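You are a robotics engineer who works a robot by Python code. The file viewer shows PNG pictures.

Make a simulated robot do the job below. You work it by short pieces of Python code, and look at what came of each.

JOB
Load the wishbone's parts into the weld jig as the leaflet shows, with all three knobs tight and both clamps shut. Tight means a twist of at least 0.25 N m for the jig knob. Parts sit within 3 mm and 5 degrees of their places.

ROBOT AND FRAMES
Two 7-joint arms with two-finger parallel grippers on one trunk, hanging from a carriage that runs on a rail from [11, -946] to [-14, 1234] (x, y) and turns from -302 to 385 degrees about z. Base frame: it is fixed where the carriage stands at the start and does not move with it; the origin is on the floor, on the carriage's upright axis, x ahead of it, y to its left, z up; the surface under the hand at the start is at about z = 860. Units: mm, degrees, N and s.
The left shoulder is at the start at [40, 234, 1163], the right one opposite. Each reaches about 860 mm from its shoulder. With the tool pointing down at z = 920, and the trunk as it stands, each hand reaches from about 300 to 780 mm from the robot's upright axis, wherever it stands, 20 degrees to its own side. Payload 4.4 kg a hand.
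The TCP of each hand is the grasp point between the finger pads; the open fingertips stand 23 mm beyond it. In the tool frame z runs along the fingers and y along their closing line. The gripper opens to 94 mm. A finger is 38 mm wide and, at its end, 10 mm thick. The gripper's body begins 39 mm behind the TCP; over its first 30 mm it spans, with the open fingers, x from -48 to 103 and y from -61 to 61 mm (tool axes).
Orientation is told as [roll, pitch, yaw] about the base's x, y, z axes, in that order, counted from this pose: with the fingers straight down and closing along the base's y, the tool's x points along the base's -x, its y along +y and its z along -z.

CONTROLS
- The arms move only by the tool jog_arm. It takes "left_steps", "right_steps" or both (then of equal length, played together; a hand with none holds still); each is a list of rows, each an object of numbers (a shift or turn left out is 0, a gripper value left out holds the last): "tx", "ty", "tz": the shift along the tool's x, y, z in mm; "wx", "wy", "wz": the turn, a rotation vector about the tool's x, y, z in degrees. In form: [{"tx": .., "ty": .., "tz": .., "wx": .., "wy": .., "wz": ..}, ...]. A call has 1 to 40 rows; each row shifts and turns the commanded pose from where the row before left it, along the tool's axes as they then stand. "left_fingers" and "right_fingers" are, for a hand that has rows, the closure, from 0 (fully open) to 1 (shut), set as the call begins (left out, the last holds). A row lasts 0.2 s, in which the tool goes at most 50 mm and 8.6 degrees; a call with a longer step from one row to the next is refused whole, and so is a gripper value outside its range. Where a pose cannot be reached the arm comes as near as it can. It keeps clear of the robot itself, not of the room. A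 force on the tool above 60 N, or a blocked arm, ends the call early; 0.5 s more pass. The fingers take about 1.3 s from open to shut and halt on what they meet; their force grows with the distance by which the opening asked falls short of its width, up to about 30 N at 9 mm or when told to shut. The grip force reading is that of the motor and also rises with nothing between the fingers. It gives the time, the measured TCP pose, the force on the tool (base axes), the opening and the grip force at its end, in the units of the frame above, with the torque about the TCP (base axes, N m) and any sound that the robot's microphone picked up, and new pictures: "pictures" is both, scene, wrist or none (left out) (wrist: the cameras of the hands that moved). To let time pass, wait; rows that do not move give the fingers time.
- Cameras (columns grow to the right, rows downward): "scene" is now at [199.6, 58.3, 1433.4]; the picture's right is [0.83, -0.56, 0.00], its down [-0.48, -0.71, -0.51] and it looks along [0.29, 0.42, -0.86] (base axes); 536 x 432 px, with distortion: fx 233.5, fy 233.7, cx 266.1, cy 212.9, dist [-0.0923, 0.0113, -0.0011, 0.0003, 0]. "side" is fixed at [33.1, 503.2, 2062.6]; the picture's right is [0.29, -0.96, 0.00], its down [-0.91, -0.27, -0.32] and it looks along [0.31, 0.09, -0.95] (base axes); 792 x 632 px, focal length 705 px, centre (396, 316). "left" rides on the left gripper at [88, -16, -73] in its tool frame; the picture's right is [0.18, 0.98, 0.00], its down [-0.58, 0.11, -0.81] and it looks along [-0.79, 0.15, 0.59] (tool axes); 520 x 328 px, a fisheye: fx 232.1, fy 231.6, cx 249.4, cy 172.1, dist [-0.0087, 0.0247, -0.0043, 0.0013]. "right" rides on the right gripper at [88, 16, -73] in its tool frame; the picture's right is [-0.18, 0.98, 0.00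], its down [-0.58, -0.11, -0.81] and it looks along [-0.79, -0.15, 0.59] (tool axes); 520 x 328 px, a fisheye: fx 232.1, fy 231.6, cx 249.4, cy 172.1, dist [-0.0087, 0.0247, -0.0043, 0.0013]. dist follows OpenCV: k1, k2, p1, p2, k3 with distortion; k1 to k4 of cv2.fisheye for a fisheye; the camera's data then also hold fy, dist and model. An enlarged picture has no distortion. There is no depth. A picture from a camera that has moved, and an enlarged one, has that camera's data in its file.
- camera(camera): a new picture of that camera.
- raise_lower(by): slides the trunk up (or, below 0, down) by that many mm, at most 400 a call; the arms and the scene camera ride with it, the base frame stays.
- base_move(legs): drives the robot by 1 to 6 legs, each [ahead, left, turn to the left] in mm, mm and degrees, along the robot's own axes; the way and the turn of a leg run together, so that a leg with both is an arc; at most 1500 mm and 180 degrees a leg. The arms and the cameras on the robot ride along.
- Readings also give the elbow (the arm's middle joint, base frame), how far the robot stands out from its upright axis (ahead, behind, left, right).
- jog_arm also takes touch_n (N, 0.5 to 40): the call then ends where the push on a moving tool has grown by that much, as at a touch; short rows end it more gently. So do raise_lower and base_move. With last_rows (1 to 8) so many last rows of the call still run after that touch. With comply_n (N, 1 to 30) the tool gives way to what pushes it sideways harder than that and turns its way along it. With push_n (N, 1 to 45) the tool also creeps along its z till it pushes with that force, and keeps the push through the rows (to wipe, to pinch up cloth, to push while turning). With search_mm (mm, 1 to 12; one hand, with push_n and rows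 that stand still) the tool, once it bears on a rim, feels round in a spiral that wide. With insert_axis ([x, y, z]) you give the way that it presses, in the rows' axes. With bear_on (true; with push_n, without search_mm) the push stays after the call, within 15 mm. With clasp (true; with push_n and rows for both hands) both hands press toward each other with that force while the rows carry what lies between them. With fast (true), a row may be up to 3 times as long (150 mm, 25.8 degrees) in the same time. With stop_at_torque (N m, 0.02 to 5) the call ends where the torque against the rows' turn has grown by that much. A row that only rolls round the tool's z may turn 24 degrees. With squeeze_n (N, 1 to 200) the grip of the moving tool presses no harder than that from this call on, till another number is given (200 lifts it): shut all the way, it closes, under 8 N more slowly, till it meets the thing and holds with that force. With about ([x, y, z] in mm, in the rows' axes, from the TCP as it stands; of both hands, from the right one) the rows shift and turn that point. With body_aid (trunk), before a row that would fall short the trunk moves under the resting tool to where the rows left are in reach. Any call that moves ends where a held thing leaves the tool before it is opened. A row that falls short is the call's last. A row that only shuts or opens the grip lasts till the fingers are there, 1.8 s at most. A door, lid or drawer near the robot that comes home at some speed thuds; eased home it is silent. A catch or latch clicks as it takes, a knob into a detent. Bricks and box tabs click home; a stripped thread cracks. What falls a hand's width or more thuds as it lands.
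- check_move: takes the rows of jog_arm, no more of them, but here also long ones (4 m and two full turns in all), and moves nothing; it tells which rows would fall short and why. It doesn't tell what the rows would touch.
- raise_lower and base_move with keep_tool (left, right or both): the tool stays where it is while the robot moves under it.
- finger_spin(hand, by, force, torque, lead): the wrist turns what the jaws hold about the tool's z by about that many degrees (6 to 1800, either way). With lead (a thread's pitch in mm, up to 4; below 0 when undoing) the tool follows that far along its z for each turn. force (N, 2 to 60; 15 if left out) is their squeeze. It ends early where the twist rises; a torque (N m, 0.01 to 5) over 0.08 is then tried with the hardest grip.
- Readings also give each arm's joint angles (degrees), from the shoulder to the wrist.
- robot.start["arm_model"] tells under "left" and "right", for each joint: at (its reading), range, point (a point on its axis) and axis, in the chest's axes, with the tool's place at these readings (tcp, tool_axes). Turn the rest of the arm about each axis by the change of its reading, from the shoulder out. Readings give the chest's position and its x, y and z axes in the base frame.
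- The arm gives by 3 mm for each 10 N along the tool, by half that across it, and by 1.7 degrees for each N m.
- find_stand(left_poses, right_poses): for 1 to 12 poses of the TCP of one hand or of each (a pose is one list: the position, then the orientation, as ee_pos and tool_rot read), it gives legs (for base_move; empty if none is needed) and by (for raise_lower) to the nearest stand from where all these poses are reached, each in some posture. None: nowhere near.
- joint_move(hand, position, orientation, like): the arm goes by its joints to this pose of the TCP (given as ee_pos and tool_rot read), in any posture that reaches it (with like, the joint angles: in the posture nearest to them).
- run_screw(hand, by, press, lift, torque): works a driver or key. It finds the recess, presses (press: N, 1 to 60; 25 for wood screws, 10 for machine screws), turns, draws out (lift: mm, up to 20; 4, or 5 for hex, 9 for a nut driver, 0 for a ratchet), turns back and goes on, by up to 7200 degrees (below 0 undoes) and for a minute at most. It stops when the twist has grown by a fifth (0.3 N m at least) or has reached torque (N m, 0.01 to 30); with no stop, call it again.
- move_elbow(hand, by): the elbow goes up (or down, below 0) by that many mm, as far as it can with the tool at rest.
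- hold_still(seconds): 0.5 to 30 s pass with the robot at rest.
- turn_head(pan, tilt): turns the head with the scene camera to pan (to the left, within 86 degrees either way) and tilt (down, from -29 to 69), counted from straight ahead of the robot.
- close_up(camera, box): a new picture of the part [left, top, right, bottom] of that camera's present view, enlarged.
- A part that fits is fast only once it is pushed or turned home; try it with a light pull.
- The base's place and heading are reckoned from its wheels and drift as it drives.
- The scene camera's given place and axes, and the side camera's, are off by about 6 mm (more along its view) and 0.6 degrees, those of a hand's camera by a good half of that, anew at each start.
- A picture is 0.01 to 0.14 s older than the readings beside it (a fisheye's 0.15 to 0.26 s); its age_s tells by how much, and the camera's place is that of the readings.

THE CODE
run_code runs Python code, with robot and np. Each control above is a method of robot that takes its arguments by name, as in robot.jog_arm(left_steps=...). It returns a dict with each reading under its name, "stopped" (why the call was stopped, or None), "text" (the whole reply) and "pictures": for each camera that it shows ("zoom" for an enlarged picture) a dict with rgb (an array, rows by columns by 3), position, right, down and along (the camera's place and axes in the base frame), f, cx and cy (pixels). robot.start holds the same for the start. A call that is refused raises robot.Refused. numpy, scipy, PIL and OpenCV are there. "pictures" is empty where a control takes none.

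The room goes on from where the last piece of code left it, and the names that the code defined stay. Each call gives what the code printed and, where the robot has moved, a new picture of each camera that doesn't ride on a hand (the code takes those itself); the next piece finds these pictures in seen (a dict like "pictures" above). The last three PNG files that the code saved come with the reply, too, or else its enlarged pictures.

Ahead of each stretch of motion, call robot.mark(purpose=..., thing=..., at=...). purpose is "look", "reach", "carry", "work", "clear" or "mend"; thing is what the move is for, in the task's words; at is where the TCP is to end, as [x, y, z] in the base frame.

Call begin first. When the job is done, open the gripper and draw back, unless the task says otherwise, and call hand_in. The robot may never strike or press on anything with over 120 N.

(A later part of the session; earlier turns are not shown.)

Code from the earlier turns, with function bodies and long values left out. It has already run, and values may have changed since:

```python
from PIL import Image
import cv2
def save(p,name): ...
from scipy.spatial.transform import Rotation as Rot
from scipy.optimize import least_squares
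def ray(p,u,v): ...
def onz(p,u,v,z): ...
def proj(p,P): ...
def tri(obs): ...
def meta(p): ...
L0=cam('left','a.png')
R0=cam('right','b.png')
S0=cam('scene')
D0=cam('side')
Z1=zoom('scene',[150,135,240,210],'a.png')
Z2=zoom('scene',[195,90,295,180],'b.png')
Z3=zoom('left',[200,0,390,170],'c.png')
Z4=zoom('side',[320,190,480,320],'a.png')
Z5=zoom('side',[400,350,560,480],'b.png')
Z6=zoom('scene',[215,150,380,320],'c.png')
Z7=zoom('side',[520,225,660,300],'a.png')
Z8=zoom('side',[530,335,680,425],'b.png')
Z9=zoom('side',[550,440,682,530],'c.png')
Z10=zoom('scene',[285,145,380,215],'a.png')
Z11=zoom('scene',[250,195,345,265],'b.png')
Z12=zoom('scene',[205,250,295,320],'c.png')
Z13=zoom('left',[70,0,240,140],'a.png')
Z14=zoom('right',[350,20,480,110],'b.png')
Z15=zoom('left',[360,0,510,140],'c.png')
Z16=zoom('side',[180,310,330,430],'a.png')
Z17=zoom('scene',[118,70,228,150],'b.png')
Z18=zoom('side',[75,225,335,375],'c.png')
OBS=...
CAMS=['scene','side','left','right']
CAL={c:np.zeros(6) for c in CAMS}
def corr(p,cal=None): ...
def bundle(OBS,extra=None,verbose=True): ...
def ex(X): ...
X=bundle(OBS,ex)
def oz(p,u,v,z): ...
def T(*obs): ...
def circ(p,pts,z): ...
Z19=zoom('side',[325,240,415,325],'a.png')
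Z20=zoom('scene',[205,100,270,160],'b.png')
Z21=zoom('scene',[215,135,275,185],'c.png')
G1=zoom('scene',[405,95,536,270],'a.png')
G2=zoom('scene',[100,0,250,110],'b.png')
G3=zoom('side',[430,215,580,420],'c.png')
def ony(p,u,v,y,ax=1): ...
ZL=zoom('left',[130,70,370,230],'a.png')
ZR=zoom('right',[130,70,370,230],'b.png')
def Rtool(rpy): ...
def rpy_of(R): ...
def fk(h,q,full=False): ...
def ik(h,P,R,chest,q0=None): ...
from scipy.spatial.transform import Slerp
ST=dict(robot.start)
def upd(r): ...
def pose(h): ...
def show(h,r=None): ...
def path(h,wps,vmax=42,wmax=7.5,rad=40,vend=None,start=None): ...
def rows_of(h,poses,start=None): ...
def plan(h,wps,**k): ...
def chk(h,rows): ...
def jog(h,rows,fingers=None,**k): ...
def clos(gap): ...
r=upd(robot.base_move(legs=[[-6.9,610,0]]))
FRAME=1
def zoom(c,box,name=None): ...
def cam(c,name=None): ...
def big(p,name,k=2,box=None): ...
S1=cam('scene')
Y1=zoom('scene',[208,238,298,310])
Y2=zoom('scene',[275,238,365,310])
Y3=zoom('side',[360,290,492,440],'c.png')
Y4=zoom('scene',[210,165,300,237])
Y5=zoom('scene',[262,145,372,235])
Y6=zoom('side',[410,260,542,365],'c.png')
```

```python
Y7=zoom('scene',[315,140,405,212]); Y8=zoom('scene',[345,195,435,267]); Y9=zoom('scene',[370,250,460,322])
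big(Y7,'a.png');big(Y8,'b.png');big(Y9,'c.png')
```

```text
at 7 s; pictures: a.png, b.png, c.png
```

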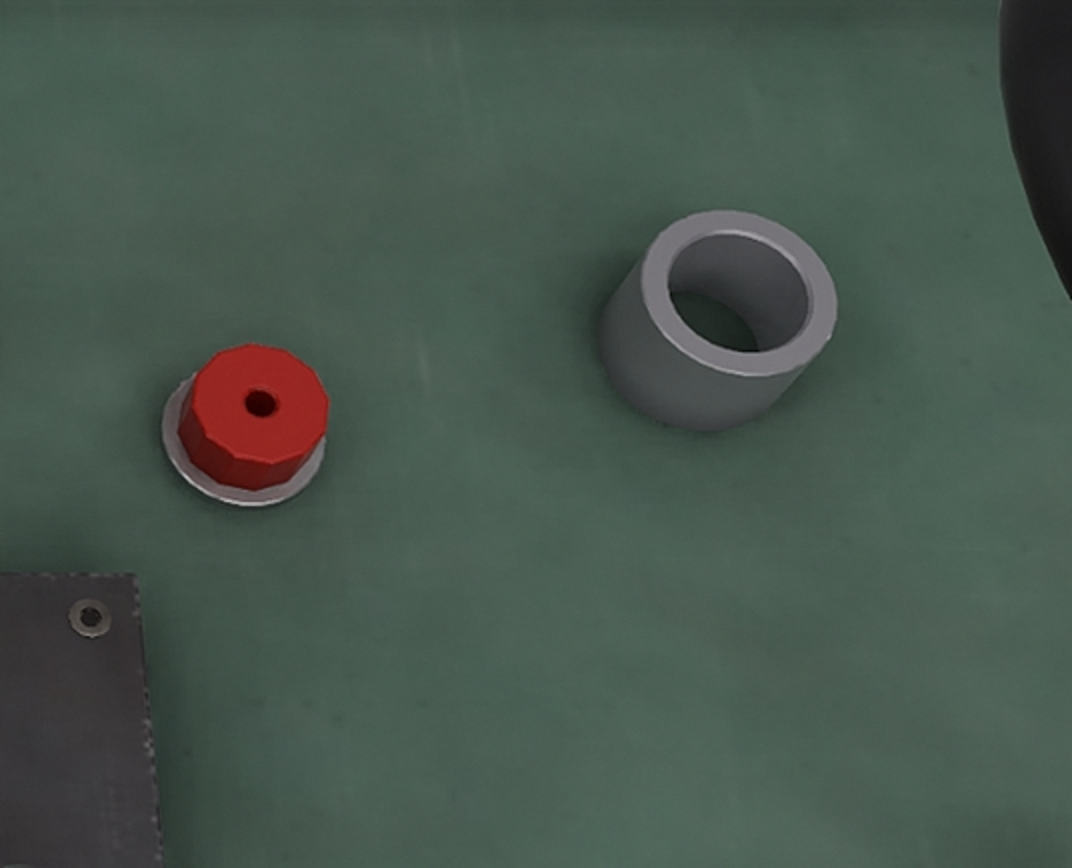

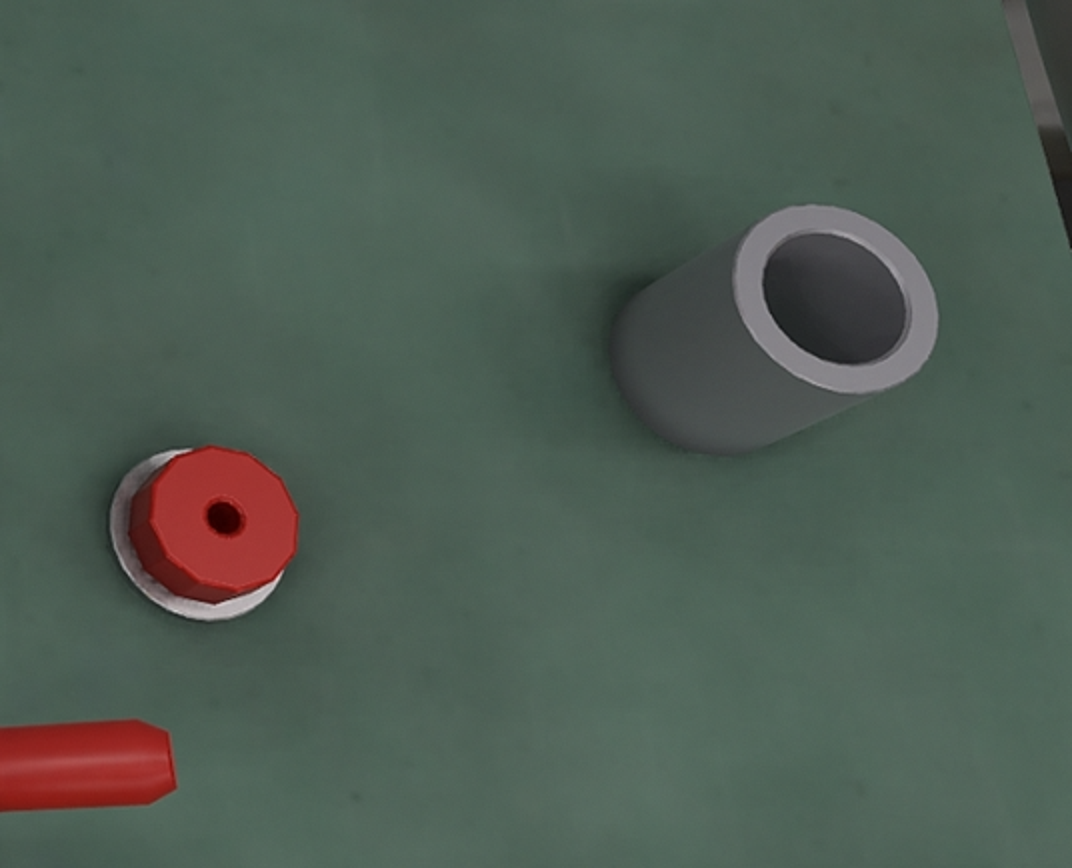

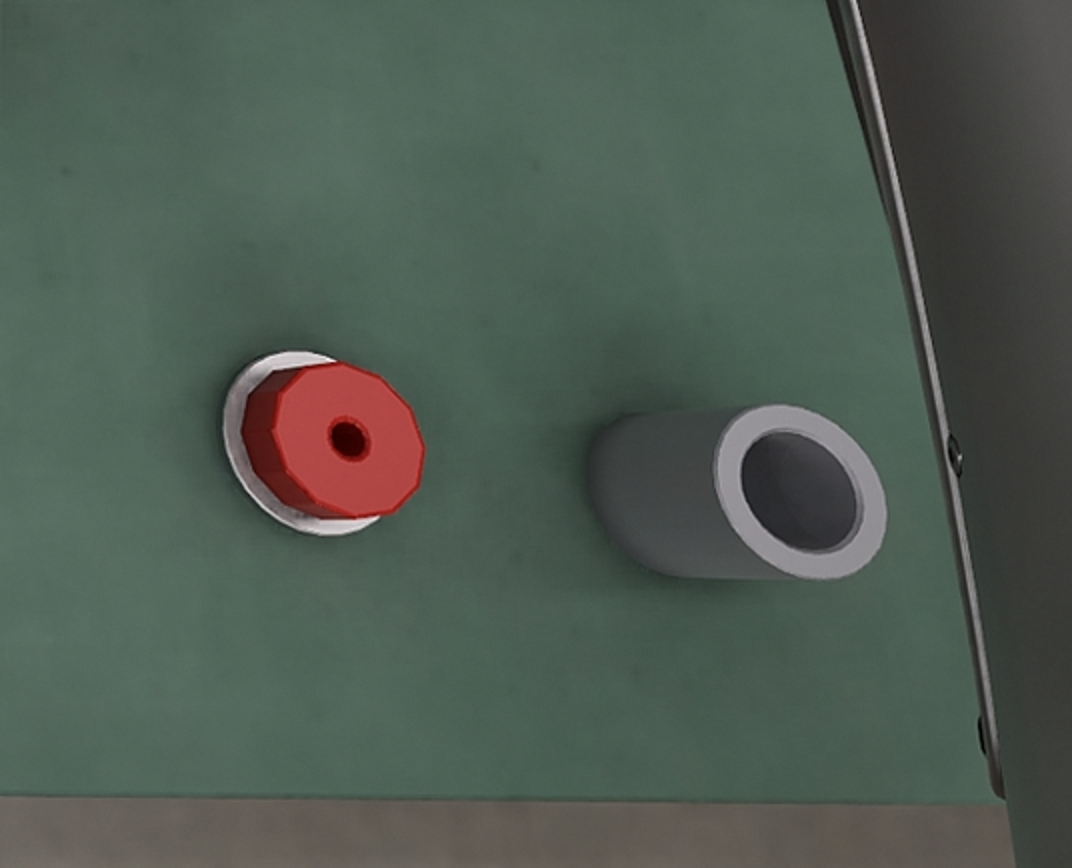

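```python
HP1={h:pose(h) for h in('left','right')}
Y10=zoom('scene',[185,30,300,122]); Y11=zoom('side',[325,90,457,195],'b.png'); big(Y10,'a.png')
R1=cam('right'); big(R1,'c.png'); print(meta(R1)); print(HP1)
P,R=HP1['right']; print(R.T@(R1['position']-P), R.T@np.stack([R1['right'],R1['down'],R1['along']],1))
L1=cam('left');P,R=HP1['left']; print(R.T@(L1['position']-P))
print(R1['right'].tolist(),R1['position'].tolist())
```

```text
{'position': array([ 420.2,  676. , 1352.5]), 'right': array([ 0.17,  0.99, -0.  ]), 'down': array([ 0.58, -0.1 ,  0.81]), 'along': array([ 0.79, -0.14, -0.59]), 'f': 232.1, 'cx': 249.4, 'cy': 172.1, 'fy': 231.6, 'dist': array([-0.01,  0.02, -0.  ,  0.  ]), 'model': 'fisheye', 'age_s': 0.2, 'cam': 'right', 'frame': 1}
{'left': (array([ 315.8, 1094.9, 1341.5]), array([[-1.  , -0.01,  0.  ],
       [-0.01,  1.  ,  0.  ],
       [ 0.  ,  0.  , -1.  ]])), 'right': (array([ 507.4,  658.9, 1278.1]), array([[-1.  , -0.01, -0.  ],
       [-0.01,  1.  , -0.  ],
       [ 0.  , -0.  , -1.  ]]))}
[ 87.08  18.19 -74.28] [[-0.18 -0.58 -0.79]
 [ 0.98 -0.11 -0.15]
 [-0.   -0.81  0.59]]
[ 86.22 -17.15 -73.1 ]
[0.1705, 0.9853, -0.001] [420.2, 676.0, 1352.5]
at 7 s; pictures: b.png, a.png, c.png
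```

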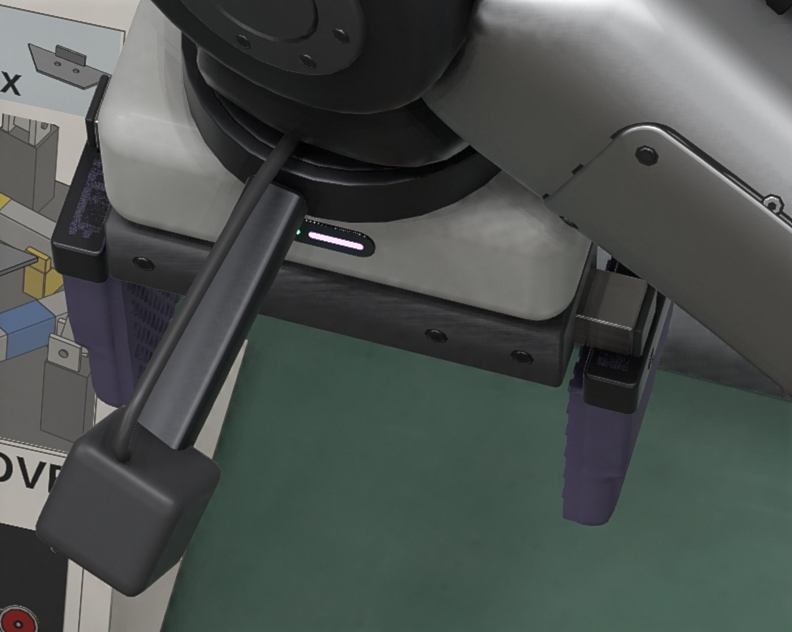

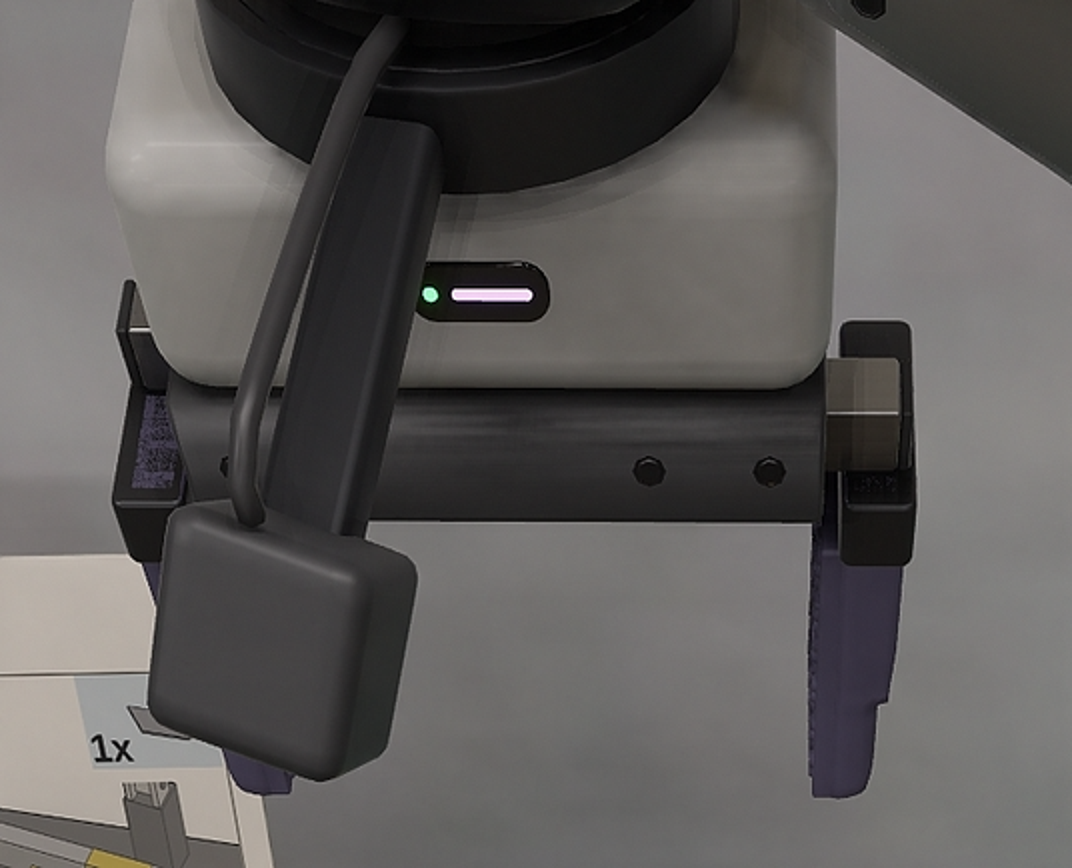

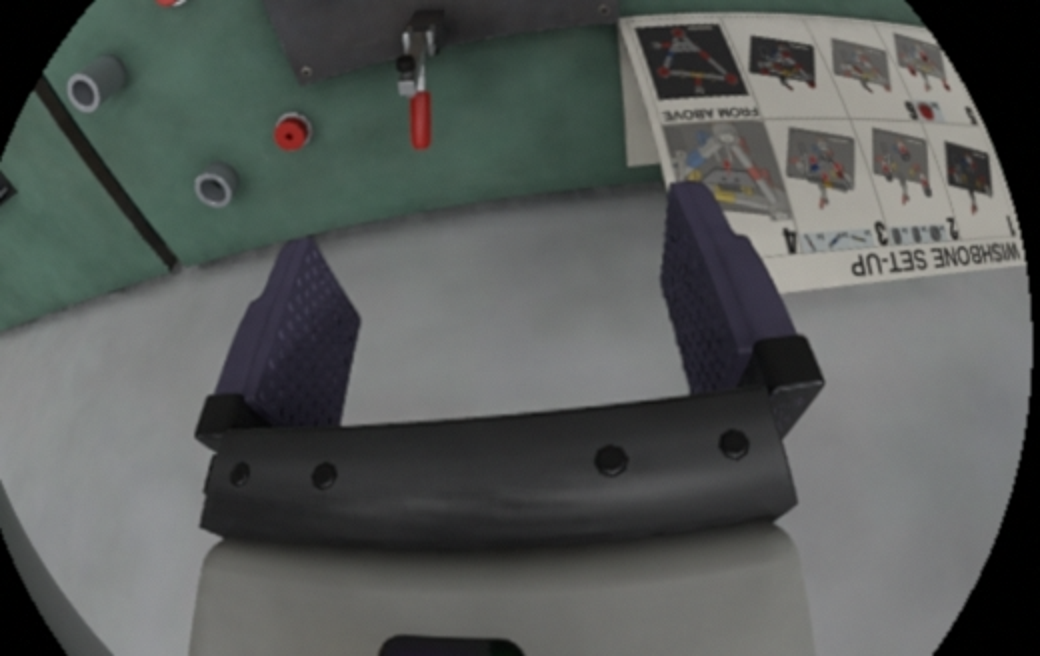

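```python
print(np.linalg.norm(L0['position']-R0['position']),np.linalg.norm(L1['position']-R1['position']))
for p in [Z1,Z2,Z3,Z4,Z5,Z6,Z7,Z8,Z9,Z10,Z11,Z12,Z13,Z14,Z15,Z16,Z17,Z18,Z19,Z20,Z21,L0,R0,S0,D0,G1,G2,G3,ZL,ZR]: p['frame']=0
MOUNT={'left':np.array([87.6,-16.3,-73.4]),'right':np.array([87.6,16.3,-73.4])}
MR={}
for h,p in(('left',L0),('right',R0)):
    MR[h]=Rtool(robot.start[h+'_tool_rot']).T@np.stack([p['right'],p['down'],p['along']],1); print(h,MR[h].round(4).tolist())
def tcp_from_cam(p):
    h=p['cam']; R=np.stack([p['right'],p['down'],p['along']],1)@np.linalg.inv(MR[h]); return p['position']-R@MOUNT[h],R
def add(n,p,u,v,k=1): OBS.setdefault(n,[]).append((p,u/k,v/k))
OBS['PL']=[(Z19,231,92),(Z20,181,12)]; OBS['PR']=[(Z21,335,146)]; OBS['PN']=[(Z1,165,142.5),(Z15,101,255.5)]
add('SNL',Y1,95,744,2); add('PN',Y1,841.5,595,2); add('PN',Y3,226.5,492); add('SNR',Y2,665.5,745.5,2)
add('pinL',Y1,771,234,2); add('pinL',Y3,245.5,302); add('pinL',Z1,293,73); add('pinR',Y1,900.5,235.5,2); add('pinR',Y3,315,322); add('pinR',Z3,271,151);add('pinL',Z3,312,161)
add('SFL',Y4,169.5,308.5,2); add('PL',Y4,219,388,2); add('SFR',Y5,582,449.5,2); add('SFR',Y6,598,124); add('PR',Y5,541.5,676,2); add('PR',Y6,419,337)
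add('K1',Y5,726,268.5,2); add('K1',Y7,261,402,2); add('SFR',Y7,90,618,2); add('BA',Y7,739,292.5,2); add('K2',Y8,225,516.5,2); add('BB',Y8,835,298,2); add('K3',Y9,348.5,438.5,2); add('BC',Y9,800,491,2)
add('K1',R1,289.5,136,2); add('SFR',R1,306,72,2); add('SFL',R1,604,9,2)
# tool features: (name, side sign, picture, u, v, hand picture that gives the hand's pose)
TOBS=[('bo',-1,Y10,769/2,471/2,R1),('bi',-1,Y10,649/2,470/2,R1),('fn',-1,Y10,811/2,797/2,R1),
('bo',-1,Y11,522,357,R1),('bi',-1,Y11,436,336,R1),('bo',1,Y11,144,263,R1),('fn',-1,Y11,563,519,R1),
('bo',-1,R1,239/2,474/2,R1),('bo',1,R1,367,222,R1),('bi',-1,ZR,87,441,R0),('bi',1,ZR,366,422,R0),('bo',1,ZR,498,413,R0),
('fn',-1,ZR,74,206,R0),('ff',-1,ZR,130,287,R0),('fn',1,ZR,430,149,R0),('ff',1,ZR,413,251,R0),
('bi',-1,ZL,136,413,L0),('bi',1,ZL,417,433,L0),('bo',-1,L0,125,216.5,L0),('bo',1,L0,374,234.5,L0),
('fn',-1,ZL,79,146,L0),('ff',-1,ZL,98,248,L0),('fn',1,ZL,437,203,L0),('ff',1,ZL,380,286,L0)]
DR=np.zeros(3); TP=np.array([26,42,-48,25,19,47,23.])
def drift(dr=None):
    dr=DR if dr is None else dr
    Rm=Rot.from_euler('z',dr[2],degrees=True).as_matrix(); c=np.array([0,615,0.]); return Rm,c-Rm@c+np.r_[dr[:2],0]
def corr(p):
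    e=CAL[p['cam']]; M=np.stack([p['right'],p['down'],p['along']],1)
    M2=M@Rot.from_rotvec(np.radians(e[3:])).as_matrix(); o=np.array(p['position'])+M@e[:3]
    if p['frame']==0: Rm,t=drift(); M2=Rm@M2; o=Rm@o+t
    q=dict(p); q['position']=o; q['right'],q['down'],q['along']=M2.T
    return q
def bundle(extra=None,verbose=True):
    global DR,TP,X
    names=[n for n in OBS if len(OBS[n])>1]; X0=np.array([T(*OBS[n])[0] for n in names])
    def pre(p,u,v):
        M=np.stack([p['right'],p['down'],p['along']],1); return (p['cam'],np.array(p['position']),M,np.linalg.solve(M,ray(p,u,v)),p['f'],p['frame'])
    loc={n:[pre(*o) for o in OBS[n]] for n in names}
    tl=[(n,s,pre(p,u,v),tcp_from_cam(hp),hp['frame']) for n,s,p,u,v,hp in TOBS]
    sig={'scene':[4,4,6,.4,.4,.4],'side':[4,4,6,.4,.4,.4],'left':[2.2,2.2,3.3,.25,.25,.25],'right':[2.2,2.2,3.3,.25,.25,.25]}
    def f(x,det=False):
        cal={c:x[6*i:6*i+6] for i,c in enumerate(CAMS)}; dr=x[24:27]; tp=x[27:34]; XX=x[34:].reshape(-1,3); out=[]; D={}
        Rs={c:Rot.from_rotvec(np.radians(cal[c][3:])).as_matrix() for c in CAMS}; Rm,t=drift(dr)
        def res(P,ob,s0):
            c,o,M,r,ff,fr=ob; oo=o+M@cal[c][:3]; rr=M@(Rs[c]@r)
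            if fr==0: oo=Rm@oo+t; rr=Rm@rr
            d=P-oo; e=d-rr*(d@rr)/(rr@rr); return e,np.hypot(np.sqrt(d@d)*0.8/ff,s0)
        for n,P in zip(names,XX):
            D[n]=[]
            for ob in loc[n]:
                e,s=res(P,ob,0.3); out.append(e/s); D[n].append(round(float(np.sqrt(e@e)),1))
        D['tool']=[]
        for n,sg,ob,(P,R),fr in tl:
            q={'bo':[tp[0],sg*tp[1],tp[2]],'bi':[tp[0],sg*tp[3],tp[2]],'fn':[tp[4],sg*tp[5],tp[6]],'ff':[-tp[4],sg*tp[5],tp[6]]}[n]
            W=P+R@np.array(q)
            if fr==0: W=Rm@W+t
            e,s=res(W,ob,0.3 if n[0]=='b' else 0.6); out.append(e/s); D['tool'].append(round(float(np.sqrt(e@e)),1))
        for c in CAMS: out.append(cal[c]/np.array(sig[c]))
        out.append(dr/np.array([8,8,.7])); out.append((tp[4:]-[18.7,47,22.7])/0.5)
        if extra: out.append(np.array(extra(dict(zip(names,XX)))))
        return D if det else np.concatenate(out)
    x0=np.r_[np.concatenate([CAL[c] for c in CAMS]),DR,TP,X0.ravel()]
    s=least_squares(f,x0,loss='soft_l1',f_scale=2.0)
    for i,c in enumerate(CAMS): CAL[c]=s.x[6*i:6*i+6]
    DR=s.x[24:27]; TP=s.x[27:34]; X=dict(zip(names,s.x[34:].reshape(-1,3))); D=f(s.x,True)
    if verbose:
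        for c in CAMS: print(c,CAL[c])
        print('drift',DR,'tool',TP,D['tool'])
        for n in names: print(n,X[n],D[n])
    return X
X=bundle(ex)
```

```text
450.4326919751718 447.96100276698195
left [[0.185, -0.5822, -0.7917], [0.9827, 0.1085, 0.1499], [-0.0014, -0.8058, 0.5921]]
right [[-0.1843, -0.5814, -0.7925], [0.9829, -0.1094, -0.1485], [-0.0003, -0.8062, 0.5916]]
scene [-2.07 -4.05  6.25 -0.36 -0.11 -0.4 ]
side [ 0.3  -4.05 -2.9   0.07 -0.11  0.1 ]
left [ 0.81  0.83  0.91  0.14 -0.08 -0.11]
right [ 1.04 -1.19  1.02 -0.46  0.1  -0.16]
drift [-1.63  0.92  0.01] tool [ 26.57  39.74 -49.09  21.8   18.69  48.08  22.67] [0.1, 0.1, 0.3, 0.1, 0.1, 0.1, 0.5, 0.3, 0.1, 0.2, 0.1, 0.1, 0.7, 0.4, 0.1, 0.3, 0.1, 0.1, 0.1, 0.1, 0.2, 0.7, 0.9, 0.2]
K1 [612.92 392.37 879.69] [0.1, 0.0, 0.4, 0.9, 0.2, 0.3, 2.7]
K2 [388.45 331.28 879.72] [0.2, 0.1, 0.3, 0.2]
K3 [246.83 242.49 879.74] [0.2, 0.2, 0.3]
BA [647.13 253.63 888.82] [0.2, 0.3, 0.2, 0.1]
BB [440.67 181.25 916.93] [0.1, 0.1, 0.7, 0.2]
BC [235.59 146.9  907.26] [0.1, 0.1, 0.0]
SFR [543.49 445.87 878.61] [0.2, 0.3, 0.6, 0.5, 0.9, 0.1, 0.2, 0.1, 1.7]
SNR [216.17 441.67 878.61] [0.1, 0.5, 0.1]
SNL [212.19 753.9  878.59] [0.2, 0.2, 0.5, 0.8, 0.3]
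SFL [539.47 757.87 878.6 ] [0.4, 0.6, 0.3, 2.8]
PL [478.27 726.75 962.53] [0.1, 0.1, 0.0]
PR [433.72 482.16 957.11] [0.1, 0.5, 0.2]
PN [244.69 587.92 948.12] [0.1, 0.6, 0.1, 0.1]
G1 [266.5  901.03 863.59] [0.1, 0.4, 0.7]
G2 [244.09 884.3  862.61] [0.0, 0.1, 0.4]
Ga [295.46 947.38 864.19] [0.1, 0.3]
Gb [302.02 889.51 863.23] [0.1, 0.4, 0.2]
Gc [244.75 847.56 860.44] [0.0, 0.5, 1.8]
Gd [191.77 870.07 861.11] [0.1, 0.3, 0.4]
pinL [319.76 603.15 942.28] [0.1, 0.1, 0.2, 0.5]
pinR [320.31 574.9  940.7 ] [0.0, 0.0, 0.1]
at 7 s; pictures: none, as the robot has not moved
```

```python
CMD={h:pose(h) for h in('left','right')}
def apply_rows(PR,rows):
    P,R=PR
    for w in rows:
        P=P+R@np.array([w.get('tx',0),w.get('ty',0),w.get('tz',0)]); R=R@Rot.from_rotvec(np.radians([w.get('wx',0),w.get('wy',0),w.get('wz',0)])).as_matrix()
    return P,R
def go(h,wps,fingers=None,check=True,pk={},**k):
    rows=plan(h,wps,start=CMD[h],**pk) if False else rows_of(h,path(h,wps,start=CMD[h],**pk),start=CMD[h])
    if check:
        c=robot.check_move(**{h+'_steps':rows})
        print(len(rows),'rows:',c['text'])
        if 'short' in c['text'] and 'no row' not in c['text'].lower(): return None
    return run(h,rows,fingers,**k)
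def run(h,rows,fingers=None,**k):
    r=jog(h,rows,fingers,**k)
    if r['stopped'] or any(x in k for x in('push_n','comply_n','search_mm')): CMD[h]=pose(h)
    else:
        CMD[h]=apply_rows(CMD[h],rows); print('   meas-cmd',pose(h)[0]-CMD[h][0],np.degrees(Rot.from_matrix(pose(h)[1]@CMD[h][1].T).as_rotvec()))
    return r
print('table back edge',oz(S1,360,137,859))
rows=plan('right',[([600,400,1150],[0,0,10]),([647,253.6,1010],[0,0,15]),([647,253.6,945],[0,0,15])])
chk('right',rows)
```

```text
table back edge [776.65 287.41 859.  ]
17 rows: every row is in reach
at 7 s; pictures: scene, side
```

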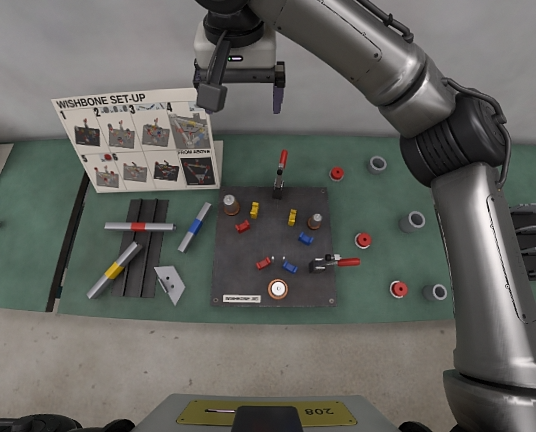

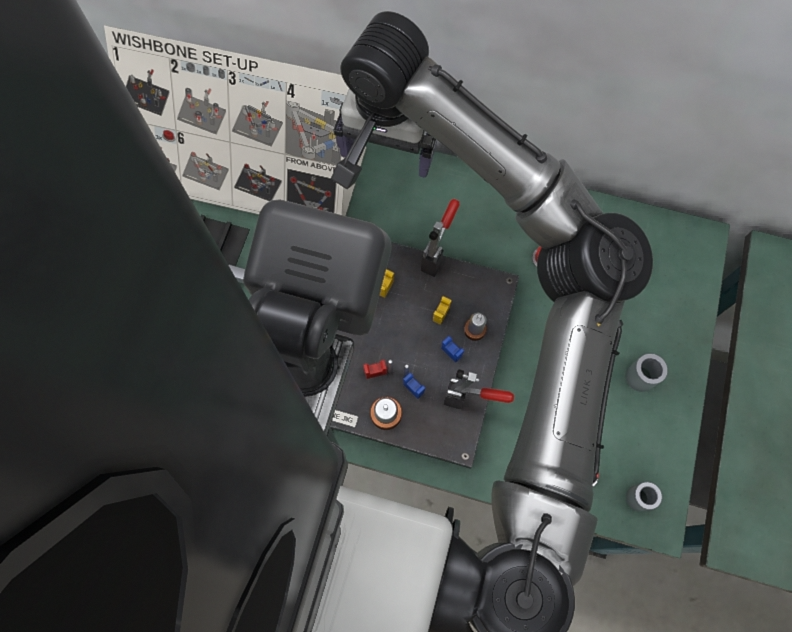

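```python
def go(h,wps,fingers=None,check=True,pk={},**k):
    rows=rows_of(h,path(h,wps,start=CMD[h],**pk),start=CMD[h])
    if check:
        c=robot.check_move(**{h+'_steps':rows})
        if 'every row is in reach' not in c['text']:
            print(len(rows),'rows NOT RUN:',c['text']); raise RuntimeError('unreachable')
    return run(h,rows,fingers,**k)
def over(p,curves,name,k=2,box=None):
    im=np.array(Image.fromarray(p['rgb']).resize((p['rgb'].shape[1]*k,p['rgb'].shape[0]*k),Image.BICUBIC))
    for c in curves:
        c=np.atleast_2d(c); uv=proj(corr(p),c)*k-0.5
        if len(c)==1: cv2.drawMarker(im,tuple(int(round(t)) for t in uv[0]),(0,255,255),cv2.MARKER_CROSS,12,1)
        else: cv2.polylines(im,[np.round(uv*16).astype(np.int32)],False,(0,255,0),1,cv2.LINE_AA,4)
    Image.fromarray(im).save(name)
def ring(c,d,n=60):
    a=np.linspace(0,2*np.pi,n); return np.array(c)+np.stack([np.cos(a),np.sin(a),0*a],1)*d/2
def zoom_at(c,P,half,name=None):
    p=cam(c); uv=proj(corr(p),P)[0]; H,W=p['rgb'].shape[:2]
    a=W/H if c in('scene','side') else 1
    b=[max(0,uv[0]-half*a),max(0,uv[1]-half),min(W,uv[0]+half*a),min(H,uv[1]+half)]
    return zoom(c,[int(round(t)) for t in b],name)
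robot.mark(purpose='reach',thing='wide short bush',at=[647,253.6,888])
go('right',[([600,400,1150],[0,0,10]),([647,253.6,1010],[0,0,15]),([647,253.6,945],[0,0,15])])
R2=cam('right'); print(tcp_from_cam(R2)[0])
R2z=zoom_at('right',X['BA'],60); over(R2z,[ring(X['BA'],56),ring(X['BA'],40)],'a.png'); big(R2,'b.png')
```

```text
right t 10.9 pos [645.7 254.8 948.2] rot [-0.1 -0.3 15. ] F [-0.2 -0.5 -0.2] Tq [ 0.02 -0.01  0.03] gap 94.0 grip 0.0 q [ 72.  38. -86.  56.  82. -76.   5.] | stopped: None
   > right joints allow a turn about the tool's z of: [170.0, -170.0]
   meas-cmd [-1.3  1.2  3.2] [-0.02 -0.32 -0.  ]
[647.58 255.38 947.32]
at 11 s; pictures: scene, side, a.png, b.png
```

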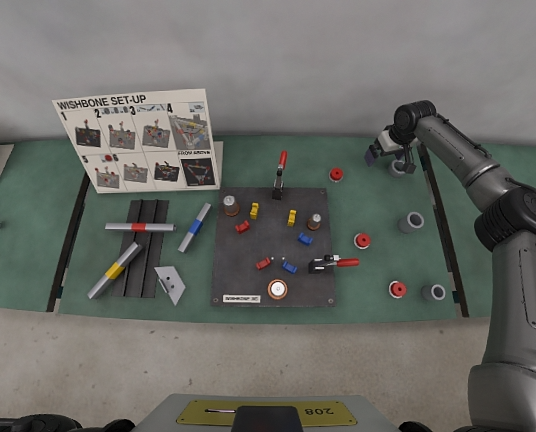

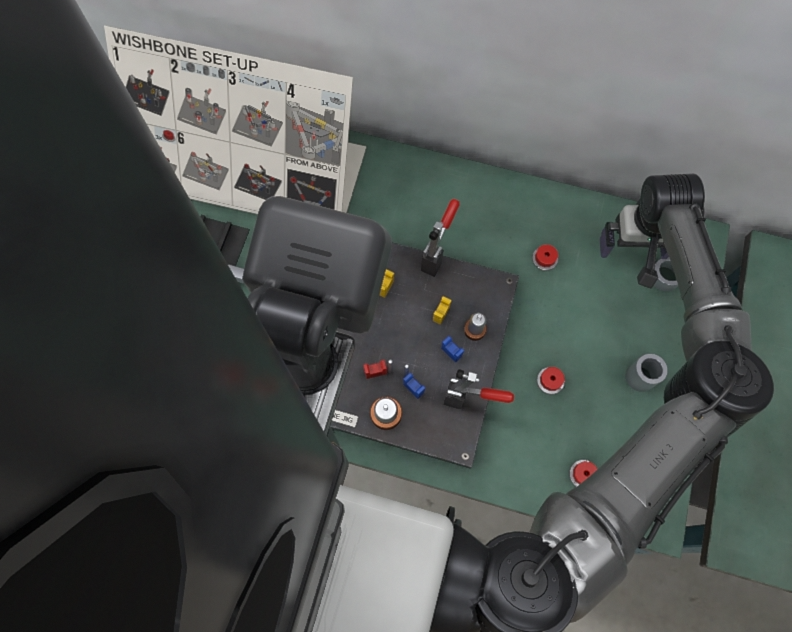

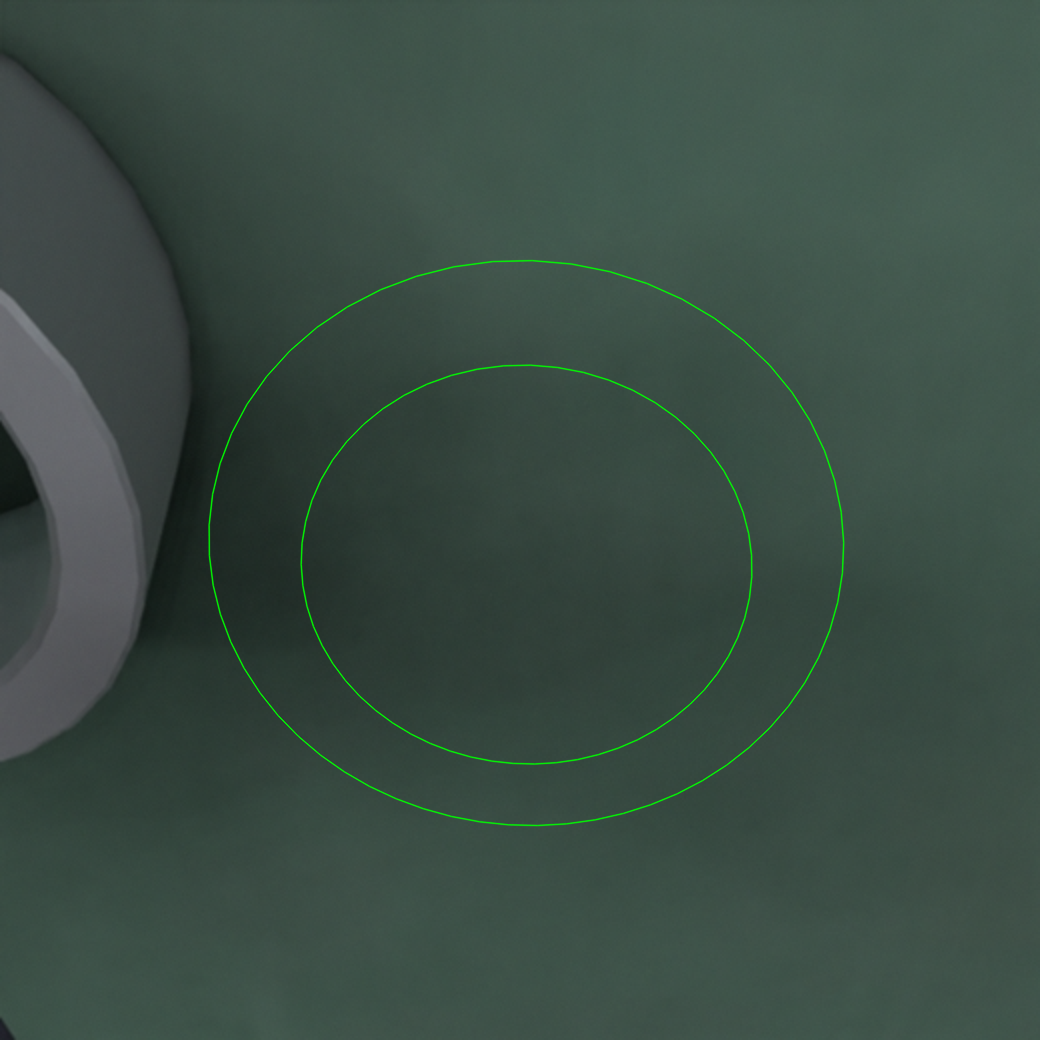

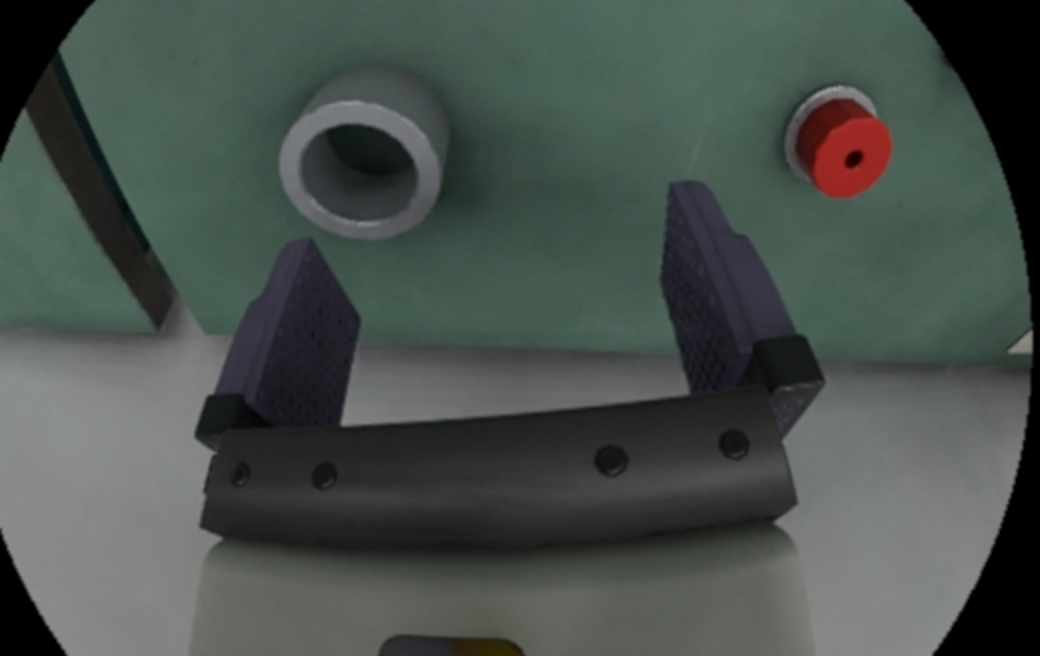

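```python
from scipy.ndimage import map_coordinates, gaussian_filter
def edge_pts(p,P3,N3,rng,sign=0,sm=1.0,chan=None):
    """for model points P3 with 3D offsets N3 (unit), find the edge along the projected normal within +-rng mm; returns offsets (mm) and strength"""
    q=corr(p); im=p['rgb'].astype(float)
    g=im.mean(2) if chan is None else im@np.array(chan,float)
    g=gaussian_filter(g,sm); ts=np.arange(-rng,rng+1e-6,0.05)
    pts=P3[:,None,:]+ts[None,:,None]*N3[:,None,:]
    uv=proj(q,pts.reshape(-1,3)).reshape(len(P3),len(ts),2)-0.5
    val=map_coordinates(g,[uv[...,1],uv[...,0]],order=3,mode='nearest')
    d=np.gradient(val,axis=1)/0.05; d=np.abs(d) if sign==0 else d*sign
    i=d.argmax(1); ok=(i>0)&(i<len(ts)-1)&(uv[:,len(ts)//2,0]>2)&(uv[:,len(ts)//2,1]>2)&(uv[:,len(ts)//2,0]<g.shape[1]-2)&(uv[:,len(ts)//2,1]<g.shape[0]-2)
    return ts[i],d.max(1)*ok
def fit_ring(p,c,ds,rng=2.0,signs=None,arcs=None,chan=None,free_d=True,it=3):
    c=np.array(c,float); a=np.linspace(0,2*np.pi,72,endpoint=False) if arcs is None else np.radians(np.concatenate([np.arange(a0,a1,4.) for a0,a1 in arcs]))
    N=np.stack([np.cos(a),np.sin(a),0*a],1); ds=list(map(float,ds))
    for k in range(it):
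        O=[edge_pts(p,c+N*d/2,N,rng if k==0 else min(rng,1.2),(signs or [0]*len(ds))[j],chan=chan) for j,d in enumerate(ds)]
        def f(x):
            o=[]
            for j,(t,s) in enumerate(O):
                w=np.clip(s/(np.median(s)+1e-6),0,1); o.append(w*(t-N[:,:2]@x[:2]-(x[2+j] if free_d else 0)))
            return np.r_[np.concatenate(o),x[2:]*0.05]
        s=least_squares(f,np.zeros(2+len(ds)),loss='cauchy',f_scale=0.25); c[:2]+=s.x[:2]
        if free_d: ds=[d+2*e for d,e in zip(ds,s.x[2:])]
    return c,np.round(ds,1),round(float(np.median(np.abs(s.fun))),2)
c0=oz(R2,360/2,168/2,889); print(c0)
R2z=zoom_at('right',c0,62); c,ds,e=fit_ring(R2z,c0,[56,40],3,[-1,1]); print(c,ds,e); over(R2z,[ring(c,ds[0]),ring(c,ds[1])],'a.png',1)
Dz=zoom_at('side',c,53); c2,ds2,e=fit_ring(Dz,c,[56,40],3,[-1,1]); print(c2,ds2,e); over(Dz,[ring(c2,ds2[0]),ring(c2,ds2[1])],'b.png',1)
S2=cam('scene'); D2=cam('side')
for n,d in [('BB',[51.5,36]),('BC',[41.6,28])]:
    z=zoom_at('scene',X[n],36); print(n,X[n],fit_ring(z,X[n],d,2,[-1,1]))
for n in ['K1','K2','K3']:
    z=zoom_at('scene',X[n],36); print(n,X[n],fit_ring(z,X[n],[9],2,[1],chan=[1,0,0]))
print(S2['position'],S1['position'],S2['along'].tolist(),S1['along'].tolist(),ST['chest position'],ST['chest axes'])
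```

```text
[642.99 209.88 889.  ]
[642.25 209.8  889.  ] [55.4 38.8] 0.17
[642.09 209.12 889.  ] [55.7 39.8] 0.11
BB [440.67 181.25 916.93] (array([441.96, 179.42, 916.93]), array([51.8, 36.5]), 0.14)
BC [235.59 146.9  907.26] (array([236.71, 144.96, 907.26]), array([41.5, 29.4]), 0.16)
K1 [612.92 392.37 879.69] (array([614.37, 390.58, 879.69]), array([8.9]), 0.05)
K2 [388.45 331.28 879.72] (array([389.65, 329.86, 879.72]), array([8.9]), 0.04)
K3 [246.83 242.49 879.74] (array([247.8 , 241.37, 879.74]), array([9.1]), 0.09)
[ 210.7  614.2 1547.8] [ 209.9  615.7 1543. ] [0.3616, 0.005, -0.9323] [0.3606, 0.0061, -0.9327] [-7.3, 612.0, 1287.8] [[0.9999, 0.0132, 0.0], [-0.0132, 0.9999, 0.0], [0.0, 0.0, 1.0]]
at 11 s; pictures: a.png, b.png
```

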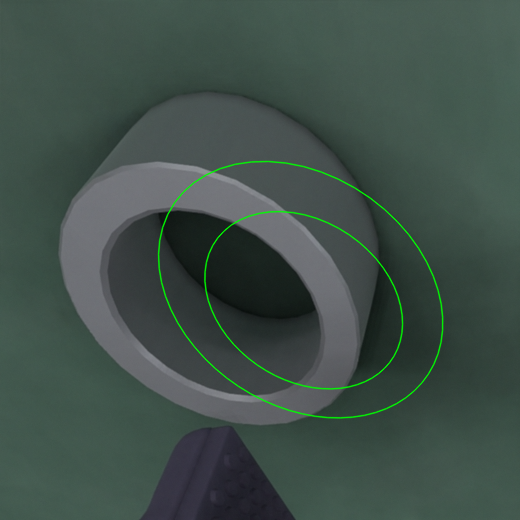

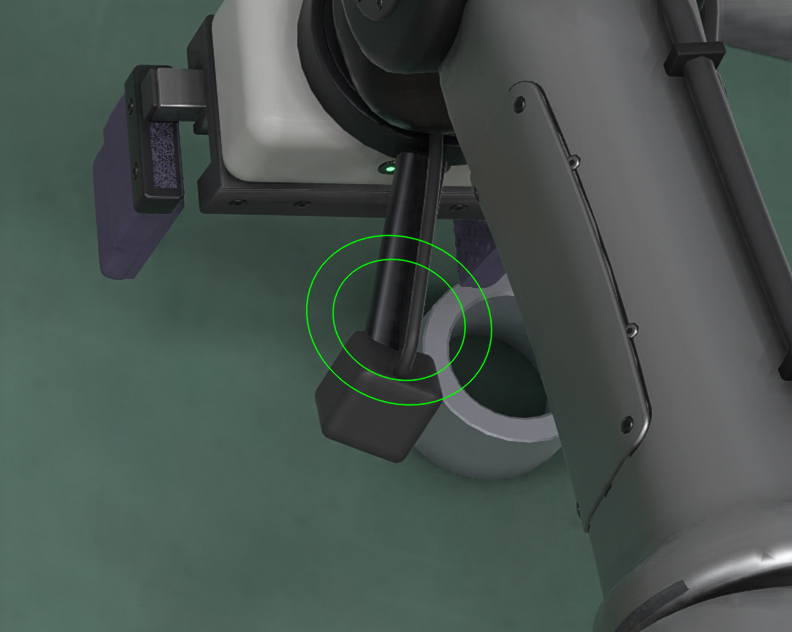

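```python
R3=cam('right'); big(R3,'a.png'); print(R3['position'],R2['position'])
Sz=zoom('scene',[360,115,450,187]); big(Sz,'b.png')
Dz=zoom('side',[600,220,732,325],'c.png')
print(T((R2z,210,297),(Dz,515,365)))
```

```text
[ 558.5  248.3 1020.4] [ 558.6  248.2 1020.5]
(array([727.36, 106.22, 726.64]), array([20., 20.]))
at 11 s; pictures: a.png, b.png, c.png
```

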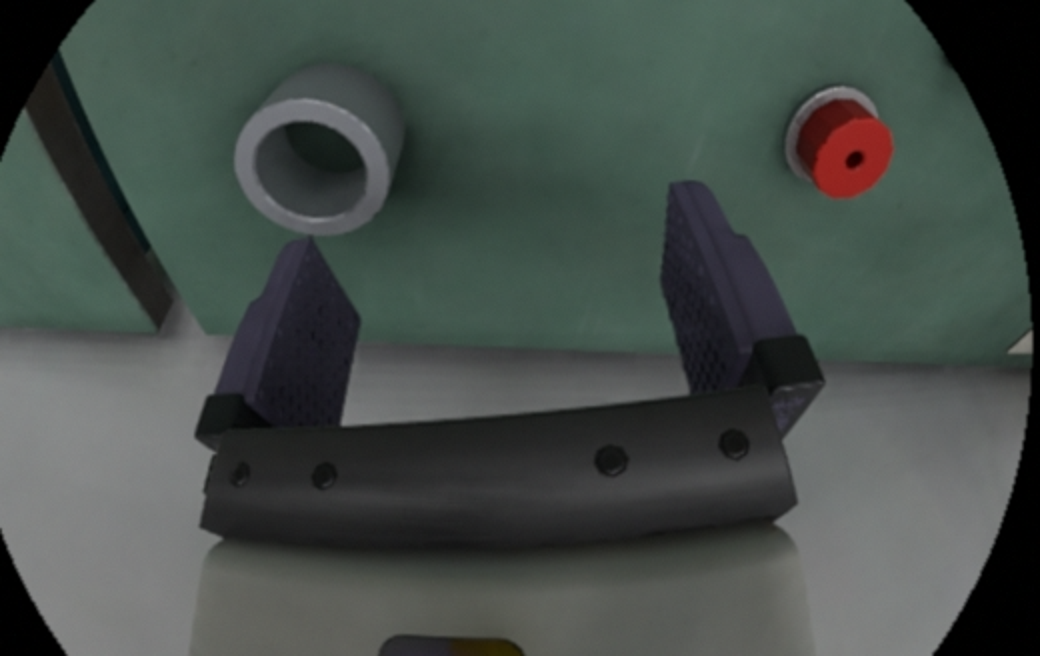

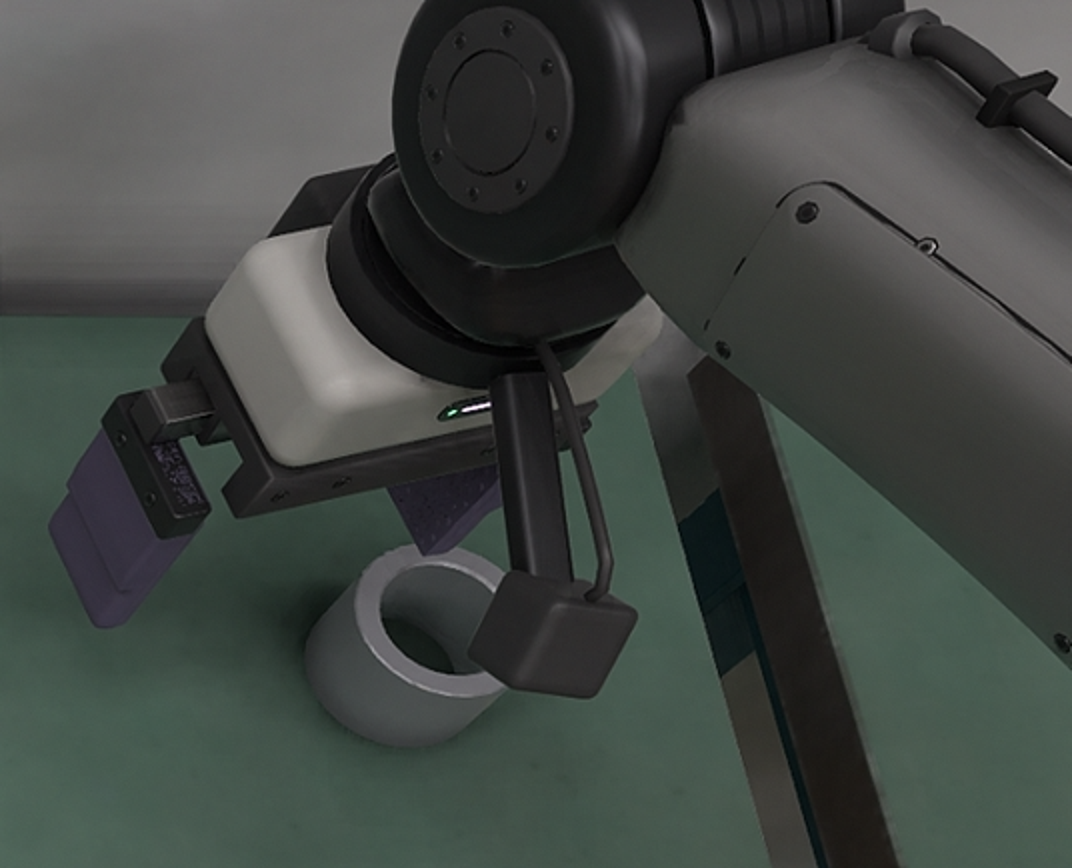

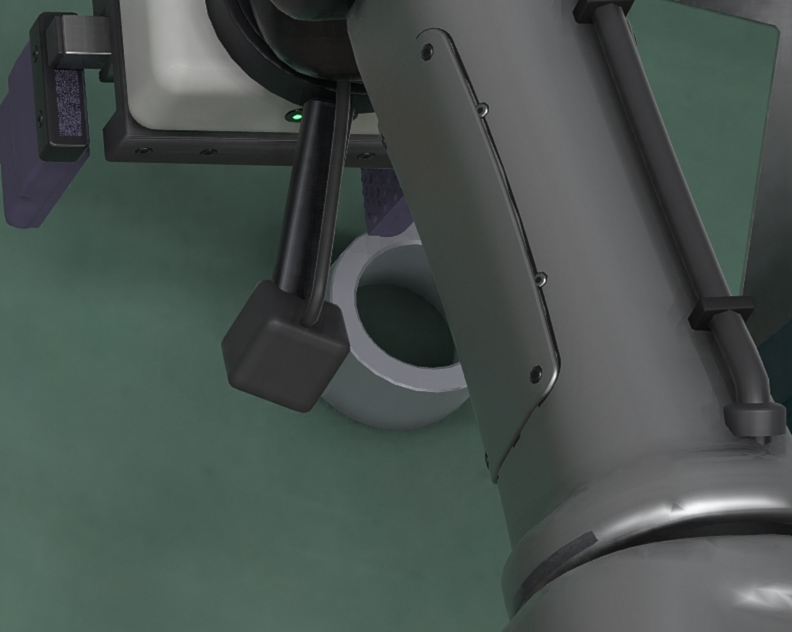

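```python
r=upd(robot.hold_still(seconds=1.0)); show('right')
R3=cam('right'); big(R3,'a.png'); print(R3['position'],R3['age_s'])
print(oz(Dz,420,309,889))
c0=oz(Dz,420,309,889)
R3z=zoom_at('right',c0,62); c,ds,e=fit_ring(R3z,c0,[56,40],3,[-1,1]); print(c,ds,e); over(R3z,[ring(c,ds[0]),ring(c,ds[1])],'b.png',1)
```

```text
right t 12.2 pos [645.6 254.6 947.9] rot [-0.1 -0.3 15. ] F [-0.4  0.5 -0.1] Tq [0.   0.02 0.04] gap 94.0 grip 0.0 q [ 72.  38. -86.  56.  82. -76.   5.] | stopped: None
[ 558.5  248.2 1020.5] 0.197
[638.91 173.96 889.  ]
[638.79 172.84 889.  ] [57.1 41.6] 0.22
at 12 s; pictures: scene, side, a.png, b.png
```

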